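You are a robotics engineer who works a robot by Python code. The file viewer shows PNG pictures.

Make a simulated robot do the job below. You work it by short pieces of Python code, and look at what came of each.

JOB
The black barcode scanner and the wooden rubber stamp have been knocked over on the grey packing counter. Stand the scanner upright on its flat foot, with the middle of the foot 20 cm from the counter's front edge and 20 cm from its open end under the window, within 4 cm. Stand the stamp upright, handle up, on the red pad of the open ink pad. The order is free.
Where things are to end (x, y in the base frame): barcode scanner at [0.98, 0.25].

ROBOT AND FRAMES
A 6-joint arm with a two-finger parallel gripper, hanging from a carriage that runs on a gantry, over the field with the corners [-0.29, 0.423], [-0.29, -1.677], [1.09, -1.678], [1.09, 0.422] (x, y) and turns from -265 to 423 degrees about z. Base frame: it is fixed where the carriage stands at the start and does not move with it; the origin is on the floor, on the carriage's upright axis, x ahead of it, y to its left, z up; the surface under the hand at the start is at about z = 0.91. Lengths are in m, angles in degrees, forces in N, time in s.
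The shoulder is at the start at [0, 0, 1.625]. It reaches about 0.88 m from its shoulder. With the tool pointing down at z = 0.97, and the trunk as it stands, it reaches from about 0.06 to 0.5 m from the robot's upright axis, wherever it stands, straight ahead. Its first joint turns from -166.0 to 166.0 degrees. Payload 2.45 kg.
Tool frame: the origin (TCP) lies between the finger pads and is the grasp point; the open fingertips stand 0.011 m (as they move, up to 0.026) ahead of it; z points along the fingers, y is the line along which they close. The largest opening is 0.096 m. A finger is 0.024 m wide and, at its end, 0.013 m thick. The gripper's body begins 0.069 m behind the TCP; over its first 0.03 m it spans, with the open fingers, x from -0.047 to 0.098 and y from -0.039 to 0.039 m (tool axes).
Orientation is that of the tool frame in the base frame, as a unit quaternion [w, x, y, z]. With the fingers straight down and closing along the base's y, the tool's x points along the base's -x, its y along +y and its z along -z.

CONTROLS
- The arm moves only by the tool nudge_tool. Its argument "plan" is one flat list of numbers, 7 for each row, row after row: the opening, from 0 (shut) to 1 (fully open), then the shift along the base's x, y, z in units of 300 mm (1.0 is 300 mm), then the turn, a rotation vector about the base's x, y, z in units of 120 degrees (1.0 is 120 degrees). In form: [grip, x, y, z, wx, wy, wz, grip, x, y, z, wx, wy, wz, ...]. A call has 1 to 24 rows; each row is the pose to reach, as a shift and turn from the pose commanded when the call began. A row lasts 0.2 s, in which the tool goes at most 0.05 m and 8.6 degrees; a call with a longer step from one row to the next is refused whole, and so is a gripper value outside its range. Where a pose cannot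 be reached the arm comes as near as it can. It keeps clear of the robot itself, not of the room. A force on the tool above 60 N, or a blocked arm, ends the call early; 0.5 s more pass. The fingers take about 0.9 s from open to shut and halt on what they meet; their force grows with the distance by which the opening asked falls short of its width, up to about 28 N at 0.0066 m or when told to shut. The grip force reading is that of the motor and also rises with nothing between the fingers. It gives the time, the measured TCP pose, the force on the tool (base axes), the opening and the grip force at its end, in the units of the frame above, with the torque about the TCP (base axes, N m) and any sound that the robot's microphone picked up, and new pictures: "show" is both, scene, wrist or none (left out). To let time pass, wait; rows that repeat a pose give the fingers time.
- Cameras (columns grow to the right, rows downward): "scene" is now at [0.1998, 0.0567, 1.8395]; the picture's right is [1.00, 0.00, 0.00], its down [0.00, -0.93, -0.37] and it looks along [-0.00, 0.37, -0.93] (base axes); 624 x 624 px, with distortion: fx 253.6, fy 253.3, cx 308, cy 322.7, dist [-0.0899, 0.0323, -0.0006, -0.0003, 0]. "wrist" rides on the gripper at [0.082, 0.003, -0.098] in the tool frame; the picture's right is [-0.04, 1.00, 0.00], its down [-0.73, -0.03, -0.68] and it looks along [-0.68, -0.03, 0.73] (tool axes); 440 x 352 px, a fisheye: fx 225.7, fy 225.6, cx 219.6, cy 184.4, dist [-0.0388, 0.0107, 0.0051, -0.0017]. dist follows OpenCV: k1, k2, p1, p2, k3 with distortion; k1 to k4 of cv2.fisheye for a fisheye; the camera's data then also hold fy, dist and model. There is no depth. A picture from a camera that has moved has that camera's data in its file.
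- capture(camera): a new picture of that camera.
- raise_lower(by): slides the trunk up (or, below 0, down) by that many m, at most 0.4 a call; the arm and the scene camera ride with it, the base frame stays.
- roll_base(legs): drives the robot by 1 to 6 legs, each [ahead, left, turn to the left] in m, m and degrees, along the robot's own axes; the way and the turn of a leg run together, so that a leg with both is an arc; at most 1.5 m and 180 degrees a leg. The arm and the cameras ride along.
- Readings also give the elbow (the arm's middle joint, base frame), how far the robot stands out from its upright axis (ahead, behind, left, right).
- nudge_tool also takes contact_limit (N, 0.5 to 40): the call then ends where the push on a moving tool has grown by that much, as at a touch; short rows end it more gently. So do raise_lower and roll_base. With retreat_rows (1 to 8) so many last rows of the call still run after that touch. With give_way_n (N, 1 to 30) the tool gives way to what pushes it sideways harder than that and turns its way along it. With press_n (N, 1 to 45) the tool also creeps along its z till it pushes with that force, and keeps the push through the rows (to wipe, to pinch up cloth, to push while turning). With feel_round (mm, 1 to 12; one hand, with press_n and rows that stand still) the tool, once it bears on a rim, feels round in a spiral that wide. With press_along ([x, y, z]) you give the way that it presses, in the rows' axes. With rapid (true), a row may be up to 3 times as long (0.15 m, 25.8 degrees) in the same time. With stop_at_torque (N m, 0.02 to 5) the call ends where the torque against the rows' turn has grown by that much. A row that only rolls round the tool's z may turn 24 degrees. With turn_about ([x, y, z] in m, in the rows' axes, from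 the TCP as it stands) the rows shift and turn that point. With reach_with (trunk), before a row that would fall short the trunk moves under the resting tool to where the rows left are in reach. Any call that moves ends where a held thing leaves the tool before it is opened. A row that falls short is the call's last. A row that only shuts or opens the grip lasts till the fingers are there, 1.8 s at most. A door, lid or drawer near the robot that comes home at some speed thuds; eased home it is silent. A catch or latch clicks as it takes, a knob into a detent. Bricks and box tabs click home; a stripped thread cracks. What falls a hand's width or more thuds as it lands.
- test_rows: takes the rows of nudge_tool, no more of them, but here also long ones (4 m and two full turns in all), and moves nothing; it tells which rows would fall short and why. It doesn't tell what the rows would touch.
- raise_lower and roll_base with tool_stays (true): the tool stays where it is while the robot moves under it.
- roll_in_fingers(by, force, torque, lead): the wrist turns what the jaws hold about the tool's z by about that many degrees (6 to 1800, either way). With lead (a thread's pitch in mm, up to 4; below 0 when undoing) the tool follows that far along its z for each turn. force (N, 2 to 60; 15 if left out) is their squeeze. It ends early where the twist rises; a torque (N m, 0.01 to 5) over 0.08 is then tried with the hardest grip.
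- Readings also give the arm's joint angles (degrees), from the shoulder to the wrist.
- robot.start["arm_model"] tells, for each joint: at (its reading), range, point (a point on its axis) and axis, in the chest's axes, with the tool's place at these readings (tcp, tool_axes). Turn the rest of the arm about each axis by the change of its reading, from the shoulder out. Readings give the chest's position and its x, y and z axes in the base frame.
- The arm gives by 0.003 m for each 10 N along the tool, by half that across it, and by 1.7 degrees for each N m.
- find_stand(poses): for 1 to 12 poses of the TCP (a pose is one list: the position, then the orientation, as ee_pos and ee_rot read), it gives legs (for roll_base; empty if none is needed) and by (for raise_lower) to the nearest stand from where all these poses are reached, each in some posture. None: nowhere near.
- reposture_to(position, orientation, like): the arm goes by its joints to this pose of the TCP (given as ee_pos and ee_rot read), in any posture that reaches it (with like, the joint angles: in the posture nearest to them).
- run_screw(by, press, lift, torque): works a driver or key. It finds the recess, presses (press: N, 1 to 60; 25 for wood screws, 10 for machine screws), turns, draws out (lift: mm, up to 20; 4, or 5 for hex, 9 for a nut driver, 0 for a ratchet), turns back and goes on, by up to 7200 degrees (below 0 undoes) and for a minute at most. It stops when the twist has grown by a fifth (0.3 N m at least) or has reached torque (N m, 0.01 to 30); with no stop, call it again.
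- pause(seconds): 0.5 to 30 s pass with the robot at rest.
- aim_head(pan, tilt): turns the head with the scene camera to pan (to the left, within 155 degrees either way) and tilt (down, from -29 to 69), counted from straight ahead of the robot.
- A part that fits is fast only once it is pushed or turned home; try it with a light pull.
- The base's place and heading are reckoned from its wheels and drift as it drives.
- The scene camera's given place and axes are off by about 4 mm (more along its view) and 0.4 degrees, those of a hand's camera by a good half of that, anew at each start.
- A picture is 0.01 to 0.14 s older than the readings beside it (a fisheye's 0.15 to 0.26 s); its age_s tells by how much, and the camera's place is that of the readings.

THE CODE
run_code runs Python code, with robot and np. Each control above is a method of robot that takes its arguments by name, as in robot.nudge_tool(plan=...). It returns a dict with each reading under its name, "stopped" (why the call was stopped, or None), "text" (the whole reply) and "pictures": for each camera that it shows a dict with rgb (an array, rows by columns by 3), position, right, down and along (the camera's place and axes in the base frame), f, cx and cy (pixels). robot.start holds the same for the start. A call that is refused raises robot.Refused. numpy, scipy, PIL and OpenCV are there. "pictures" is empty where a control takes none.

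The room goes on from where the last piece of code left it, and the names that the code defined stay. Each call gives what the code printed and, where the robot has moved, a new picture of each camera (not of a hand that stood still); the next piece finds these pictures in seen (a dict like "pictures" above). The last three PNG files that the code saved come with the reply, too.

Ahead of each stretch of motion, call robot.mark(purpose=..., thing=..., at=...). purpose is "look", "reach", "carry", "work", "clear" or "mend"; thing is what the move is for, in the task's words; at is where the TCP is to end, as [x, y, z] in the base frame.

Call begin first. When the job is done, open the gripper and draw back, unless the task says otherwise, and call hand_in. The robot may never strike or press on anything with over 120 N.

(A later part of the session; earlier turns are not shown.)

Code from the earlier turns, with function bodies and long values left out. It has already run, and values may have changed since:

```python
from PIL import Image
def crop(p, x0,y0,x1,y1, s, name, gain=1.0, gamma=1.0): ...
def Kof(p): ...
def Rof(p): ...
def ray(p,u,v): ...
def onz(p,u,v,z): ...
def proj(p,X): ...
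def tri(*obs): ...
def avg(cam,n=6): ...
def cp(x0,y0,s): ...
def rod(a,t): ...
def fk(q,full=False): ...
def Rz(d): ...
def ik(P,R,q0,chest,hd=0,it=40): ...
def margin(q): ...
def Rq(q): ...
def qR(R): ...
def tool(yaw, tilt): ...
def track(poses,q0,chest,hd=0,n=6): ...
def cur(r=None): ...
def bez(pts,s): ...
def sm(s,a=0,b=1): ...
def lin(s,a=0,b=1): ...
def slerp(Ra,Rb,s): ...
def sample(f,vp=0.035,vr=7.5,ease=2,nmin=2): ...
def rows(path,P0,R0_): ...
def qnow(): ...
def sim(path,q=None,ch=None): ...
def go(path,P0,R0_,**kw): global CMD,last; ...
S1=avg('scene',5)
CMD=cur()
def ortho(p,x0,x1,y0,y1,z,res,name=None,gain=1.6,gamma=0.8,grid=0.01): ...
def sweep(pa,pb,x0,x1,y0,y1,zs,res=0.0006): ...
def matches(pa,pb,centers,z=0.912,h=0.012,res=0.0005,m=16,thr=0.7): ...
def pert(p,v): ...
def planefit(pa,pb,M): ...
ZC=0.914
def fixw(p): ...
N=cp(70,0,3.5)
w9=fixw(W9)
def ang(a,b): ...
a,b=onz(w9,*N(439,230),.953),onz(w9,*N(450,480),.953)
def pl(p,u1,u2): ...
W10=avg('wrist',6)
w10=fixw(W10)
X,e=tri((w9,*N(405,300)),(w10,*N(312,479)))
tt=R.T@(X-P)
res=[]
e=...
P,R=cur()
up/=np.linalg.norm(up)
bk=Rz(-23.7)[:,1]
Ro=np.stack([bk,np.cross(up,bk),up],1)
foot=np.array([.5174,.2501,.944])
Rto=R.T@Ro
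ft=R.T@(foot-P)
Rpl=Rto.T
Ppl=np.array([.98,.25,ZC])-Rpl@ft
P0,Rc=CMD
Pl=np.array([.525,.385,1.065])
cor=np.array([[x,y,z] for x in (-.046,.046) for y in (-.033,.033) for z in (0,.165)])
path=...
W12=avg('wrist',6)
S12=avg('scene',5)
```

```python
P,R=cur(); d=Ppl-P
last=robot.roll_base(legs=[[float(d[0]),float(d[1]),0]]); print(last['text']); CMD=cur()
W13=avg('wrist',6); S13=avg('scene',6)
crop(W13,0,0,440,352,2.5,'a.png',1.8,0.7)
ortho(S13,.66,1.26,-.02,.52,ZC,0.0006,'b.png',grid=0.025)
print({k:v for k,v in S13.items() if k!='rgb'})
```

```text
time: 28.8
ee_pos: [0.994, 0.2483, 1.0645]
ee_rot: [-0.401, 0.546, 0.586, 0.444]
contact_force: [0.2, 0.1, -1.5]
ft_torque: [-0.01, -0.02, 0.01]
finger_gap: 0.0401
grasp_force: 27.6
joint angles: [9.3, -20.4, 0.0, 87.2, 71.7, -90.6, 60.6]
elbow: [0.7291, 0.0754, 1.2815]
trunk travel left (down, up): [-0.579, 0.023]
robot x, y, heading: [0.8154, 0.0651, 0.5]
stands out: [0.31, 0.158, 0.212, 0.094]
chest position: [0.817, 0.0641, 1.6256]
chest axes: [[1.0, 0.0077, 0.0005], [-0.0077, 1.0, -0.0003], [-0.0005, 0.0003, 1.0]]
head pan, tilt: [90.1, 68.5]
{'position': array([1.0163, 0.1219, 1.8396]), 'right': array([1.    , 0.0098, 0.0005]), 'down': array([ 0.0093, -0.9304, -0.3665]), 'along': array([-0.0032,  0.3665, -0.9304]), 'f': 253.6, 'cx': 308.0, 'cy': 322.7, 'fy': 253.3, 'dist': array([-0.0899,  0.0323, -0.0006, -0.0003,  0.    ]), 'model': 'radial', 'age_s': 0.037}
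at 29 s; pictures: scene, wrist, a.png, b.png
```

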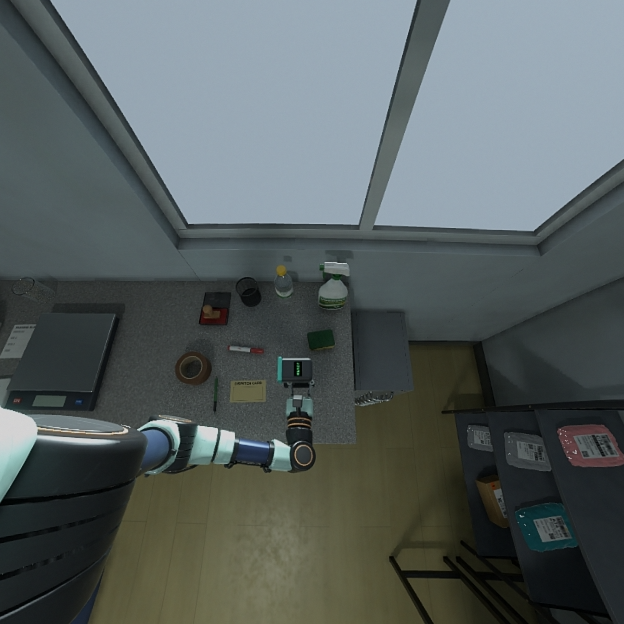

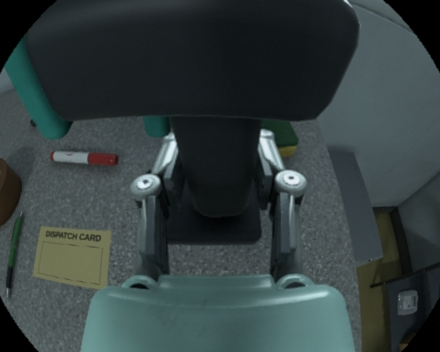

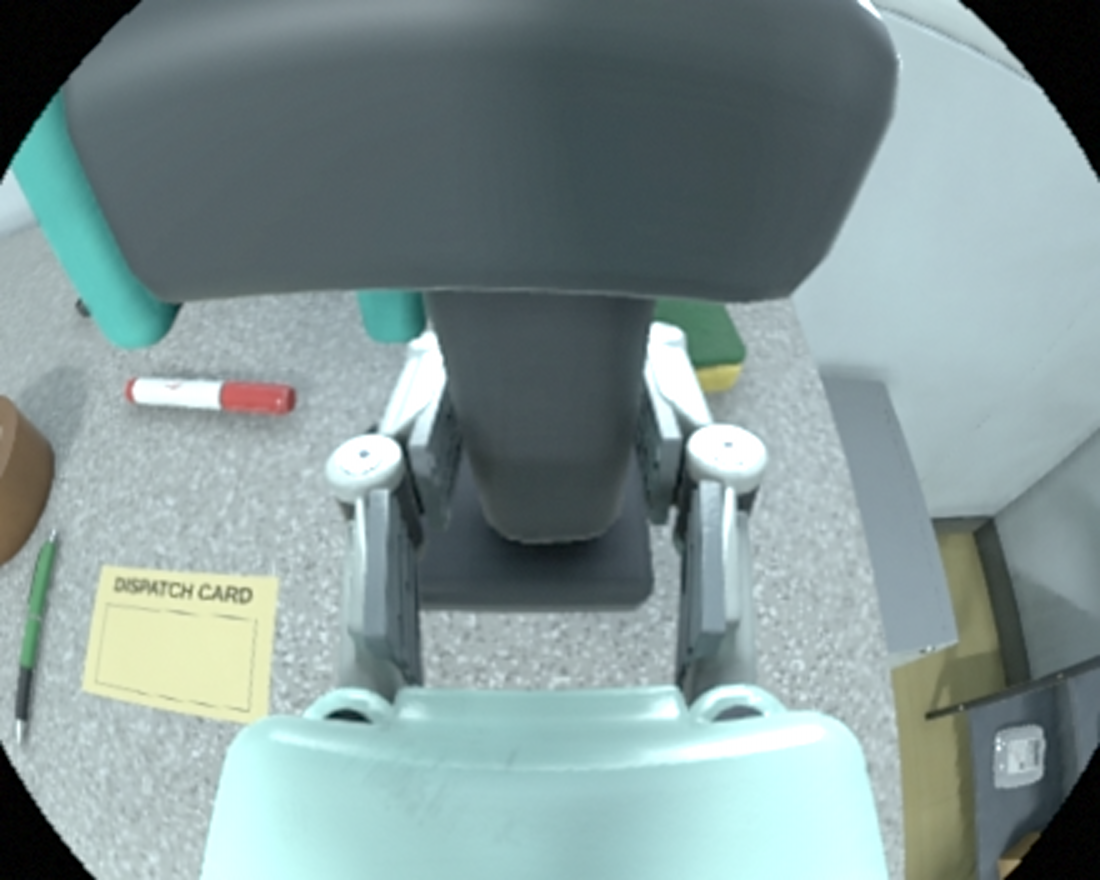

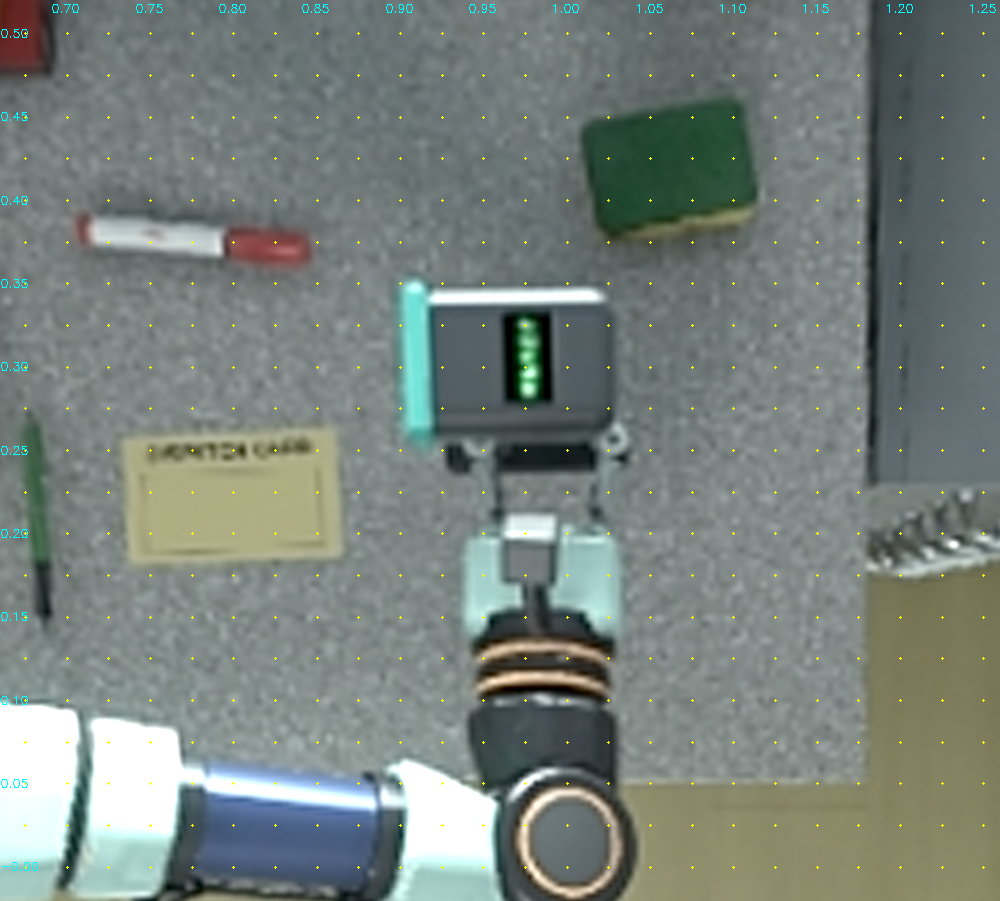

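```python
P0,Rc=cur()
print('scanner up',(Rc@Rto)[:,2],'foot',P0+Rc@ft)
Pt=np.array([.98,.25,ZC])-Rc@ft
Ph=Pt+[0,0,.010]
path=sample(lambda s:(P0+(Ph-P0)*s,Rc,0.0),vp=0.028)
o=sim(path+[(Pt-[0,0,.008],Rc,0)]); print(o); assert o[:,-1].min()>10
robot.mark(purpose='carry',thing='black barcode scanner',at=[float(x) for x in Pt])
go(path,P0,Rc)
if not last['stopped'] and last['contact_force'][2]<0:
    P0,Rc=CMD
    path=[(P0-[0,0,d],Rc,0.0) for d in [.003,.0055,.0075,.009,.010,.011,.012,.013,.014,.015,.016,.017,.018]]
    go(path,P0,Rc,contact_limit=3.5)
W14=avg('wrist',6); S14=avg('scene',6)
crop(W14,70,0,370,300,3.5,'a.png',2.0,0.7)
```

```text
scanner up [ 0.0023 -0.0002  1.    ] foot [0.983  0.2516 1.0049]
[[  0.9937   0.2481   1.0555   9.     -20.      85.      72.     -90.      59.       0.      25.    ]
 [  0.993    0.2478   1.0375   9.     -18.      79.      71.     -89.      55.       0.      26.    ]
 [  0.992    0.2472   1.0106  10.     -15.      71.      71.     -88.      50.       0.      27.    ]
 [  0.9914   0.2469   0.9926  10.     -13.      64.      72.     -87.      46.       0.      28.    ]
 [  0.991    0.2467   0.9836  10.     -11.      61.      72.     -86.      44.       0.      29.    ]
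 [  0.991    0.2467   0.9656  10.      -8.      53.      72.     -85.      39.       0.      30.    ]]
time: 30.2
ee_pos: [0.9897, 0.2462, 0.983]
ee_rot: [-0.401, 0.547, 0.586, 0.445]
contact_force: [-0.3, -0.6, -1.7]
ft_torque: [0.01, 0.01, 0.01]
finger_gap: 0.0401
grasp_force: 27.9
joint angles: [10.0, -11.6, 0.0, 61.1, 71.9, -85.7, 44.0]
elbow: [0.7824, 0.07, 1.2724]
joints allow a turn about the tool's z of: [120.0, -210.0]
trunk travel left (down, up): [-0.579, 0.023]
robot x, y, heading: [0.8154, 0.0651, 0.5]
stands out: [0.31, 0.11, 0.21, 0.094]
chest position: [0.8166, 0.0643, 1.6256]
chest axes: [[1.0, 0.0077, 0.0], [-0.0077, 1.0, 0.0], [0.0, 0.0, 1.0]]
head pan, tilt: [90.1, 68.5]
time: 31.5
ee_pos: [0.9907, 0.2474, 0.9779]
ee_rot: [-0.401, 0.545, 0.586, 0.445]
contact_force: [0.4, -0.1, 0.0]
ft_torque: [0.05, -0.09, -0.03]
finger_gap: 0.0401
grasp_force: 27.5
joint angles: [10.0, -10.6, 0.0, 58.7, 72.1, -85.3, 42.5]
elbow: [0.7896, 0.0684, 1.2695]
joints allow a turn about the tool's z of: [130.0, -210.0]
trunk travel left (down, up): [-0.579, 0.023]
robot x, y, heading: [0.8154, 0.0651, 0.5]
stands out: [0.31, 0.104, 0.21, 0.094]
chest position: [0.8167, 0.0643, 1.6255]
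chest axes: [[1.0, 0.0077, 0.0], [-0.0077, 1.0, 0.0], [0.0, 0.0, 1.0]]
head pan, tilt: [90.1, 68.5]
stopped in row 4: the force on the tool changed by as much as was asked; the commanded pose now lies on the row's line, as far along as the tool got
at 32 s; pictures: scene, wrist, a.png
```

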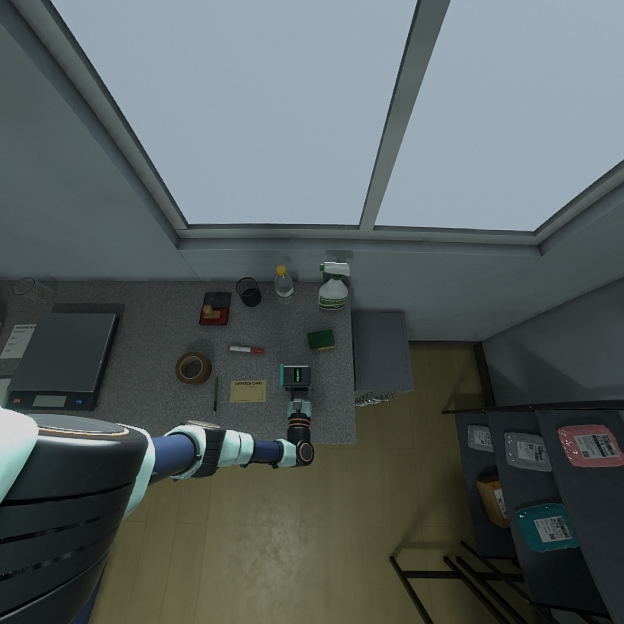

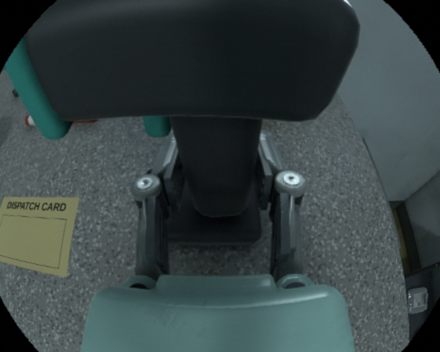

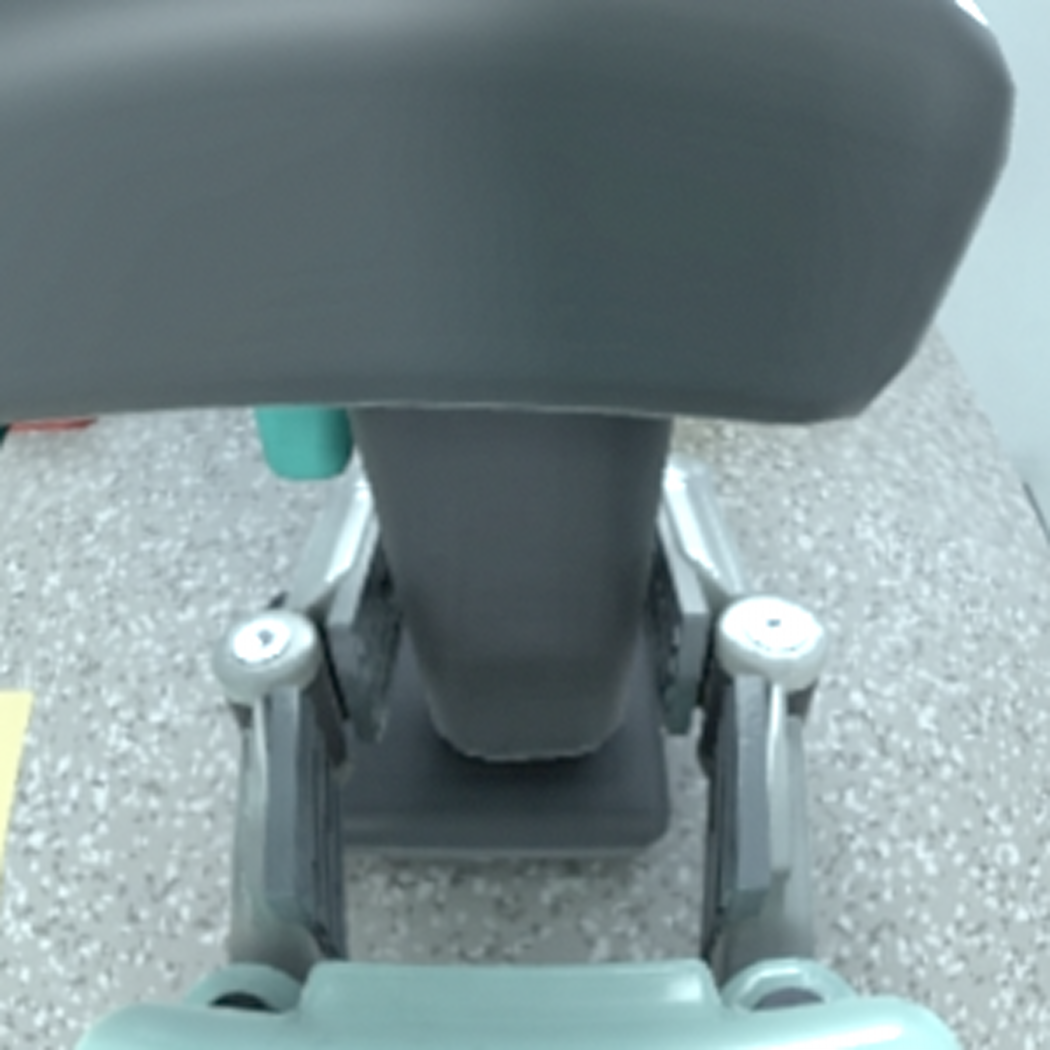

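```python
P0,Rc=CMD
Pb=P0-Rc[:,2]*0.125+[0,0,.025]
path=[(P0,Rc,0.5),(P0,Rc,0.78)]+sample(lambda s:(bez([P0,P0-Rc[:,2]*0.09,Pb],s),Rc,0.78+0.22*s),vp=0.03)
o=sim(path); print(o); assert o[:,-1].min()>10
robot.mark(purpose='clear',thing='black barcode scanner',at=[float(x) for x in Pb])
go(path,P0,Rc)
W15=avg('wrist',6); S15=avg('scene',6)
crop(W15,0,0,440,352,2.5,'a.png',1.8,0.7)
a=ortho(S1,.25,1.25,.0,.70,ZC,0.0012,grid=0.05); b=ortho(S15,.25,1.25,.0,.70,ZC,0.0012,grid=0.05)
Image.fromarray(np.vstack([a,b])).save('b.png')
ortho(fixw(W15),.84,1.22,.02,.34,ZC,0.0004,'c.png',gain=2);
```

```text
[[   0.9907    0.2474    0.9779   10.      -10.       58.       72.      -86.       42.        0.       29.    ]
 [   0.9907    0.2474    0.9779   10.      -10.       58.       72.      -86.       42.        0.       29.    ]
 [   0.9906    0.2387    0.9805   13.      -11.       59.       70.      -88.       42.        0.       27.    ]
 [   0.9903    0.2216    0.9861   18.      -11.       61.       67.      -92.       42.        0.       23.    ]
 [   0.9899    0.1962    0.9957   25.      -11.       64.       62.      -98.       42.        0.       17.    ]
 [   0.9895    0.1716    1.007    32.      -11.       67.       58.     -104.       42.        0.       11.    ]
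 [   0.9891    0.1483    1.0208   37.      -11.       70.       55.     -110.       42.        0.        5.    ]
 [   0.9889    0.134     1.0319   40.      -11.       72.       54.     -114.       43.        0.        1.    ]
 [   0.9888    0.1275    1.0381   42.      -11.       74.       54.     -115.       43.        0.       -0.    ]]
Traceback (most recent call last):
  File "code29", line 5, in <module>
    o=sim(path); print(o); assert o[:,-1].min()>10
                                  ^^^^^^^^^^^^^^^^
AssertionError
at 32 s; pictures: none, as the robot has not moved
```

```python
Pb=P0-Rc[:,2]*0.12+[0,0,.01]
path=[(P0,Rc,0.5),(P0,Rc,0.78)]+sample(lambda s:(P0-Rc[:,2]*0.12*s+np.array([0,0,.01])*s*s,Rz(-20*lin(s,.25,1))@Rc,0.78+0.22*s),vp=0.03)
o=sim(path); print(o); assert o[:,-1].min()>8
robot.mark(purpose='clear',thing='black barcode scanner',at=[float(x) for x in Pb])
go(path,P0,Rc)
W15=avg('wrist',6); S15=avg('scene',6)
crop(W15,0,0,440,352,2.5,'a.png',1.8,0.7)
a=ortho(S1,.25,1.25,.0,.70,ZC,0.0012,grid=0.05); b=ortho(S15,.25,1.25,.0,.70,ZC,0.0012,grid=0.05)
Image.fromarray(np.vstack([a,b])).save('b.png')
ortho(fixw(W15),.84,1.22,.02,.34,ZC,0.0004,'c.png',gain=2);
```

```text
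[[   0.9907    0.2474    0.9779   10.      -10.       58.       72.      -86.       42.        0.       29.    ]
 [   0.9907    0.2474    0.9779   10.      -10.       58.       72.      -86.       42.        0.       29.    ]
 [   0.9906    0.2395    0.9803   12.      -11.       59.       70.      -88.       42.        0.       27.    ]
 [   0.9903    0.2239    0.9852   17.      -11.       61.       67.      -92.       42.        0.       23.    ]
 [   0.99      0.2006    0.9933   26.      -13.       65.       64.      -95.       42.        0.       20.    ]
 [   0.9896    0.1775    1.0021   36.      -15.       69.       62.      -99.       43.        0.       16.    ]
 [   0.9892    0.1548    1.0116   45.      -17.       72.       59.     -103.       43.        0.       12.    ]
 [   0.989     0.1397    1.0183   51.      -18.       75.       58.     -105.       43.        0.       10.    ]
 [   0.9889    0.1323    1.0217   54.      -18.       76.       57.     -107.       43.        0.        8.    ]]
Traceback (most recent call last):
  File "code30", line 4, in <module>
    o=sim(path); print(o); assert o[:,-1].min()>8
                                  ^^^^^^^^^^^^^^^
AssertionError
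at 32 s; pictures: none, as the robot has not moved
```

```python
robot.mark(purpose='clear',thing='black barcode scanner',at=[float(x) for x in Pb])
go(path,P0,Rc)
W15=avg('wrist',6); S15=avg('scene',6)
crop(W15,0,0,440,352,2.5,'a.png',1.8,0.7)
a=ortho(S1,.25,1.25,.0,.70,ZC,0.0012,grid=0.05); b=ortho(S15,.25,1.25,.0,.70,ZC,0.0012,grid=0.05)
Image.fromarray(np.vstack([a,b])).save('b.png')
ortho(fixw(W15),.84,1.22,.02,.34,ZC,0.0004,'c.png',gain=2);
```

```text
time: 34.6
ee_pos: [0.9875, 0.1332, 1.0214]
ee_rot: [-0.316, 0.642, 0.482, 0.507]
contact_force: [-0.6, -0.3, 0.6]
ft_torque: [-0.01, 0.03, 0.03]
finger_gap: 0.094
grasp_force: 0.0
joint angles: [54.1, -18.5, 0.0, 76.3, 57.3, -106.6, 43.1]
elbow: [0.7719, 0.1276, 1.2782]
joints allow a turn about the tool's z of: [130.0, -210.0]
trunk travel left (down, up): [-0.579, 0.023]
robot x, y, heading: [0.8154, 0.0651, 0.5]
stands out: [0.31, 0.122, 0.144, 0.182]
chest position: [0.8167, 0.0643, 1.6256]
chest axes: [[1.0, 0.0077, 0.0001], [-0.0077, 1.0, -0.0001], [-0.0001, 0.0001, 1.0]]
head pan, tilt: [90.1, 68.5]
at 35 s; pictures: scene, wrist, a.png, b.png, c.png
```

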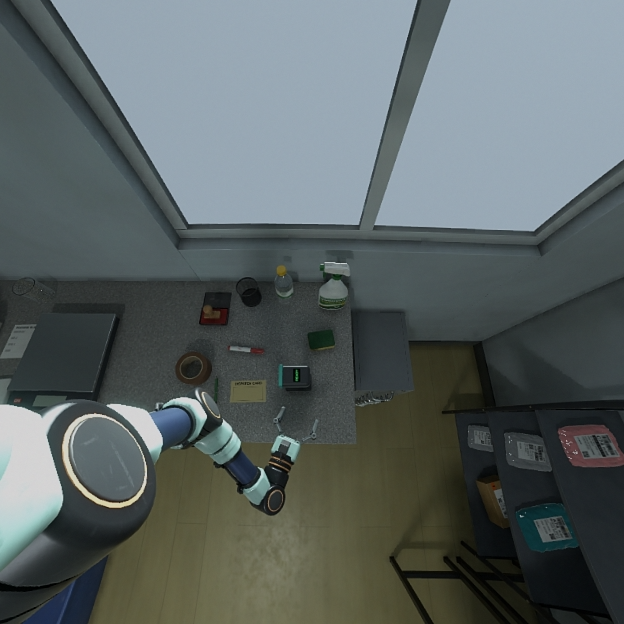

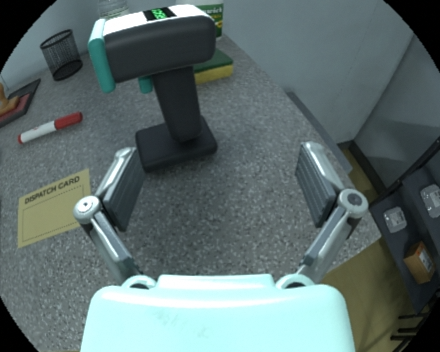

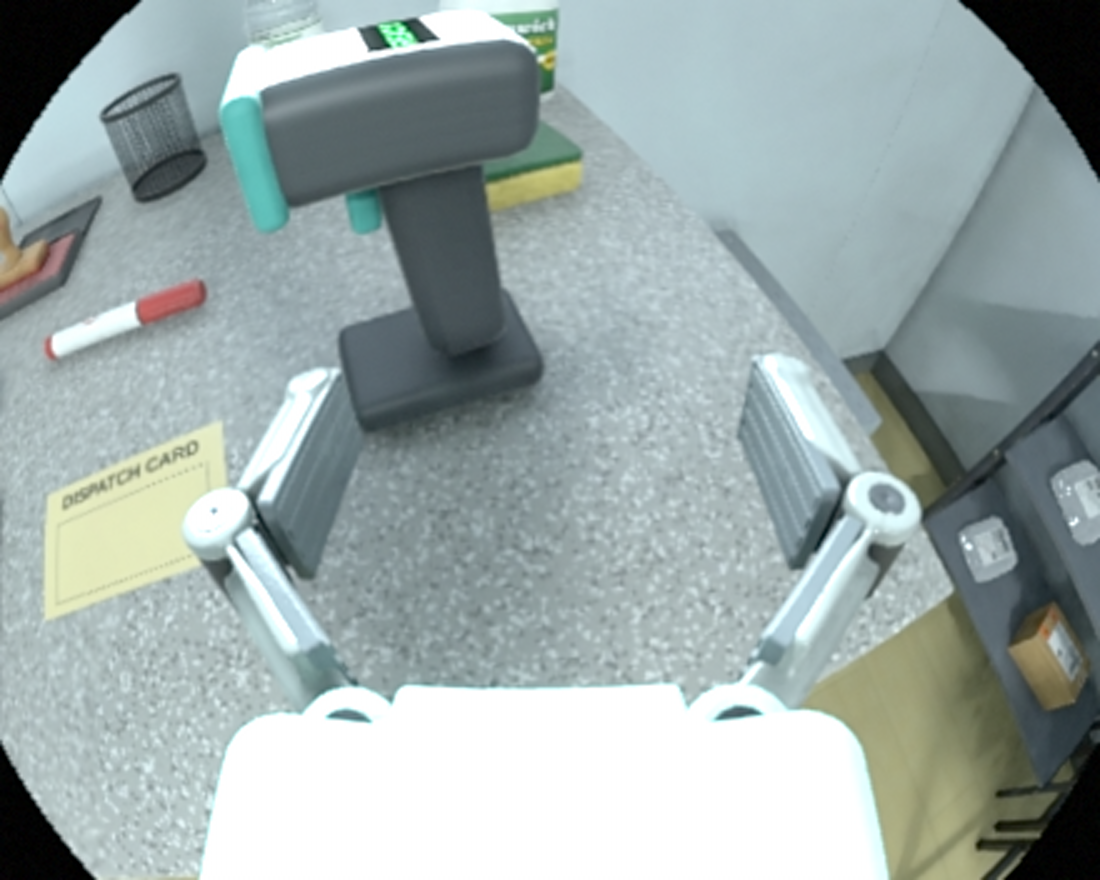

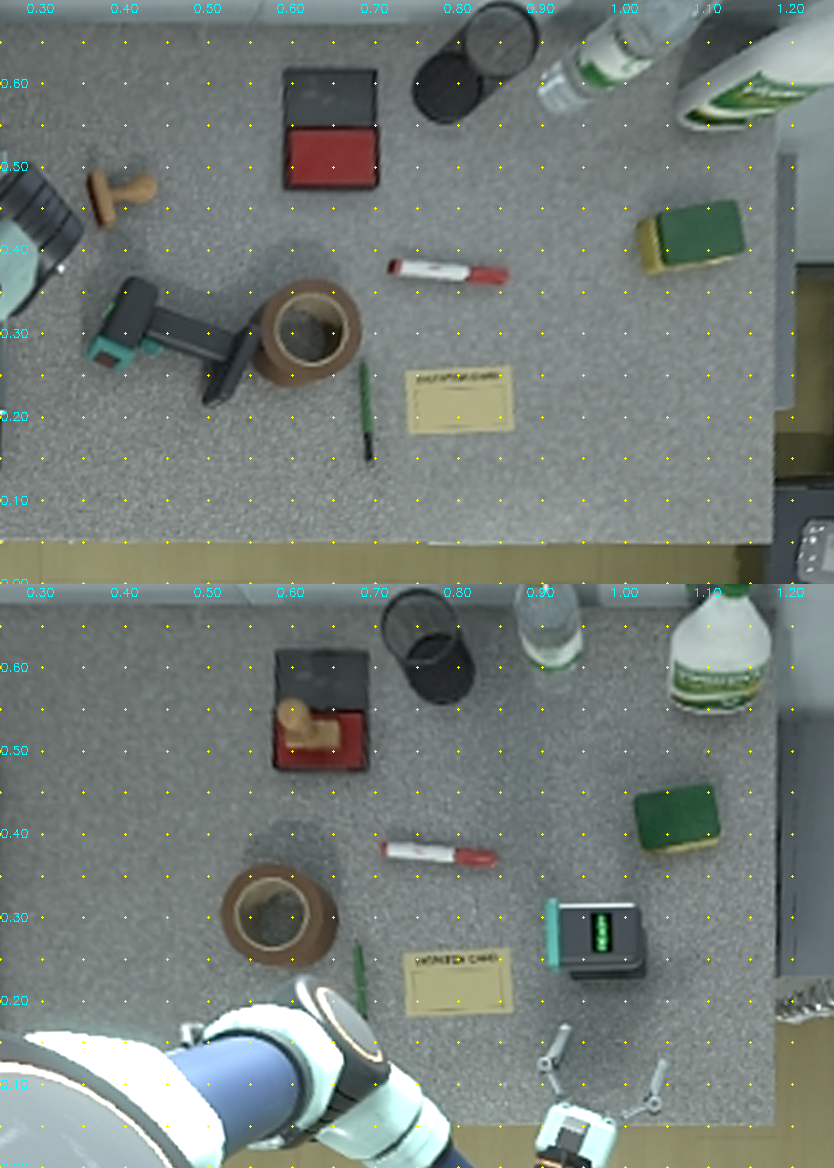

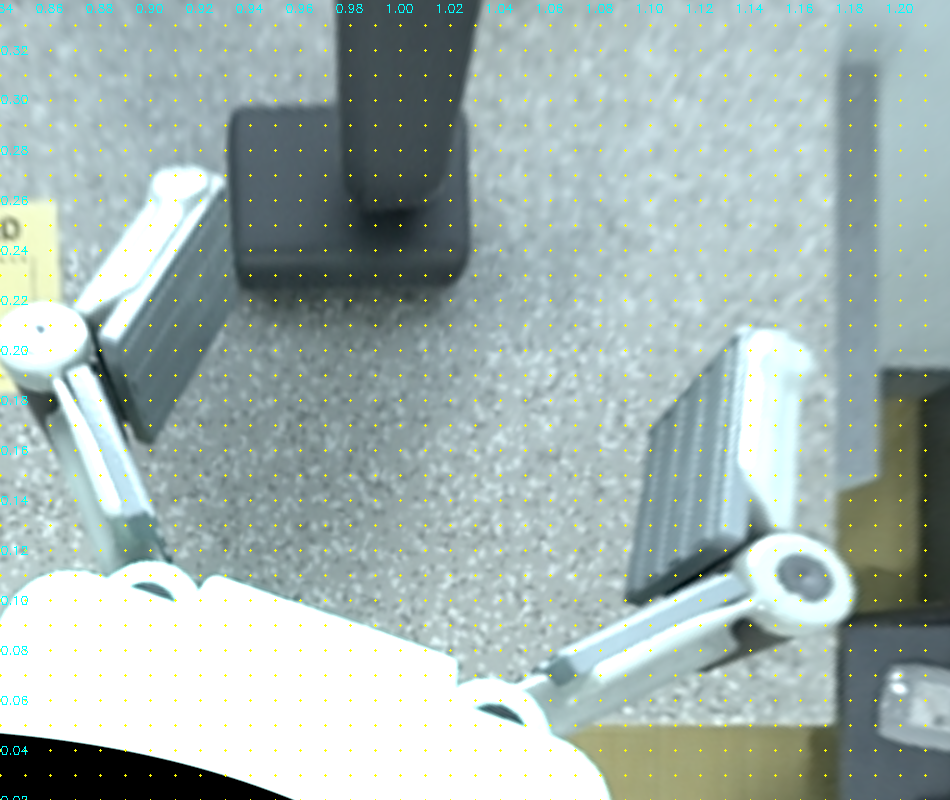

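Request:
hand_in()

```text
Handed in.
```

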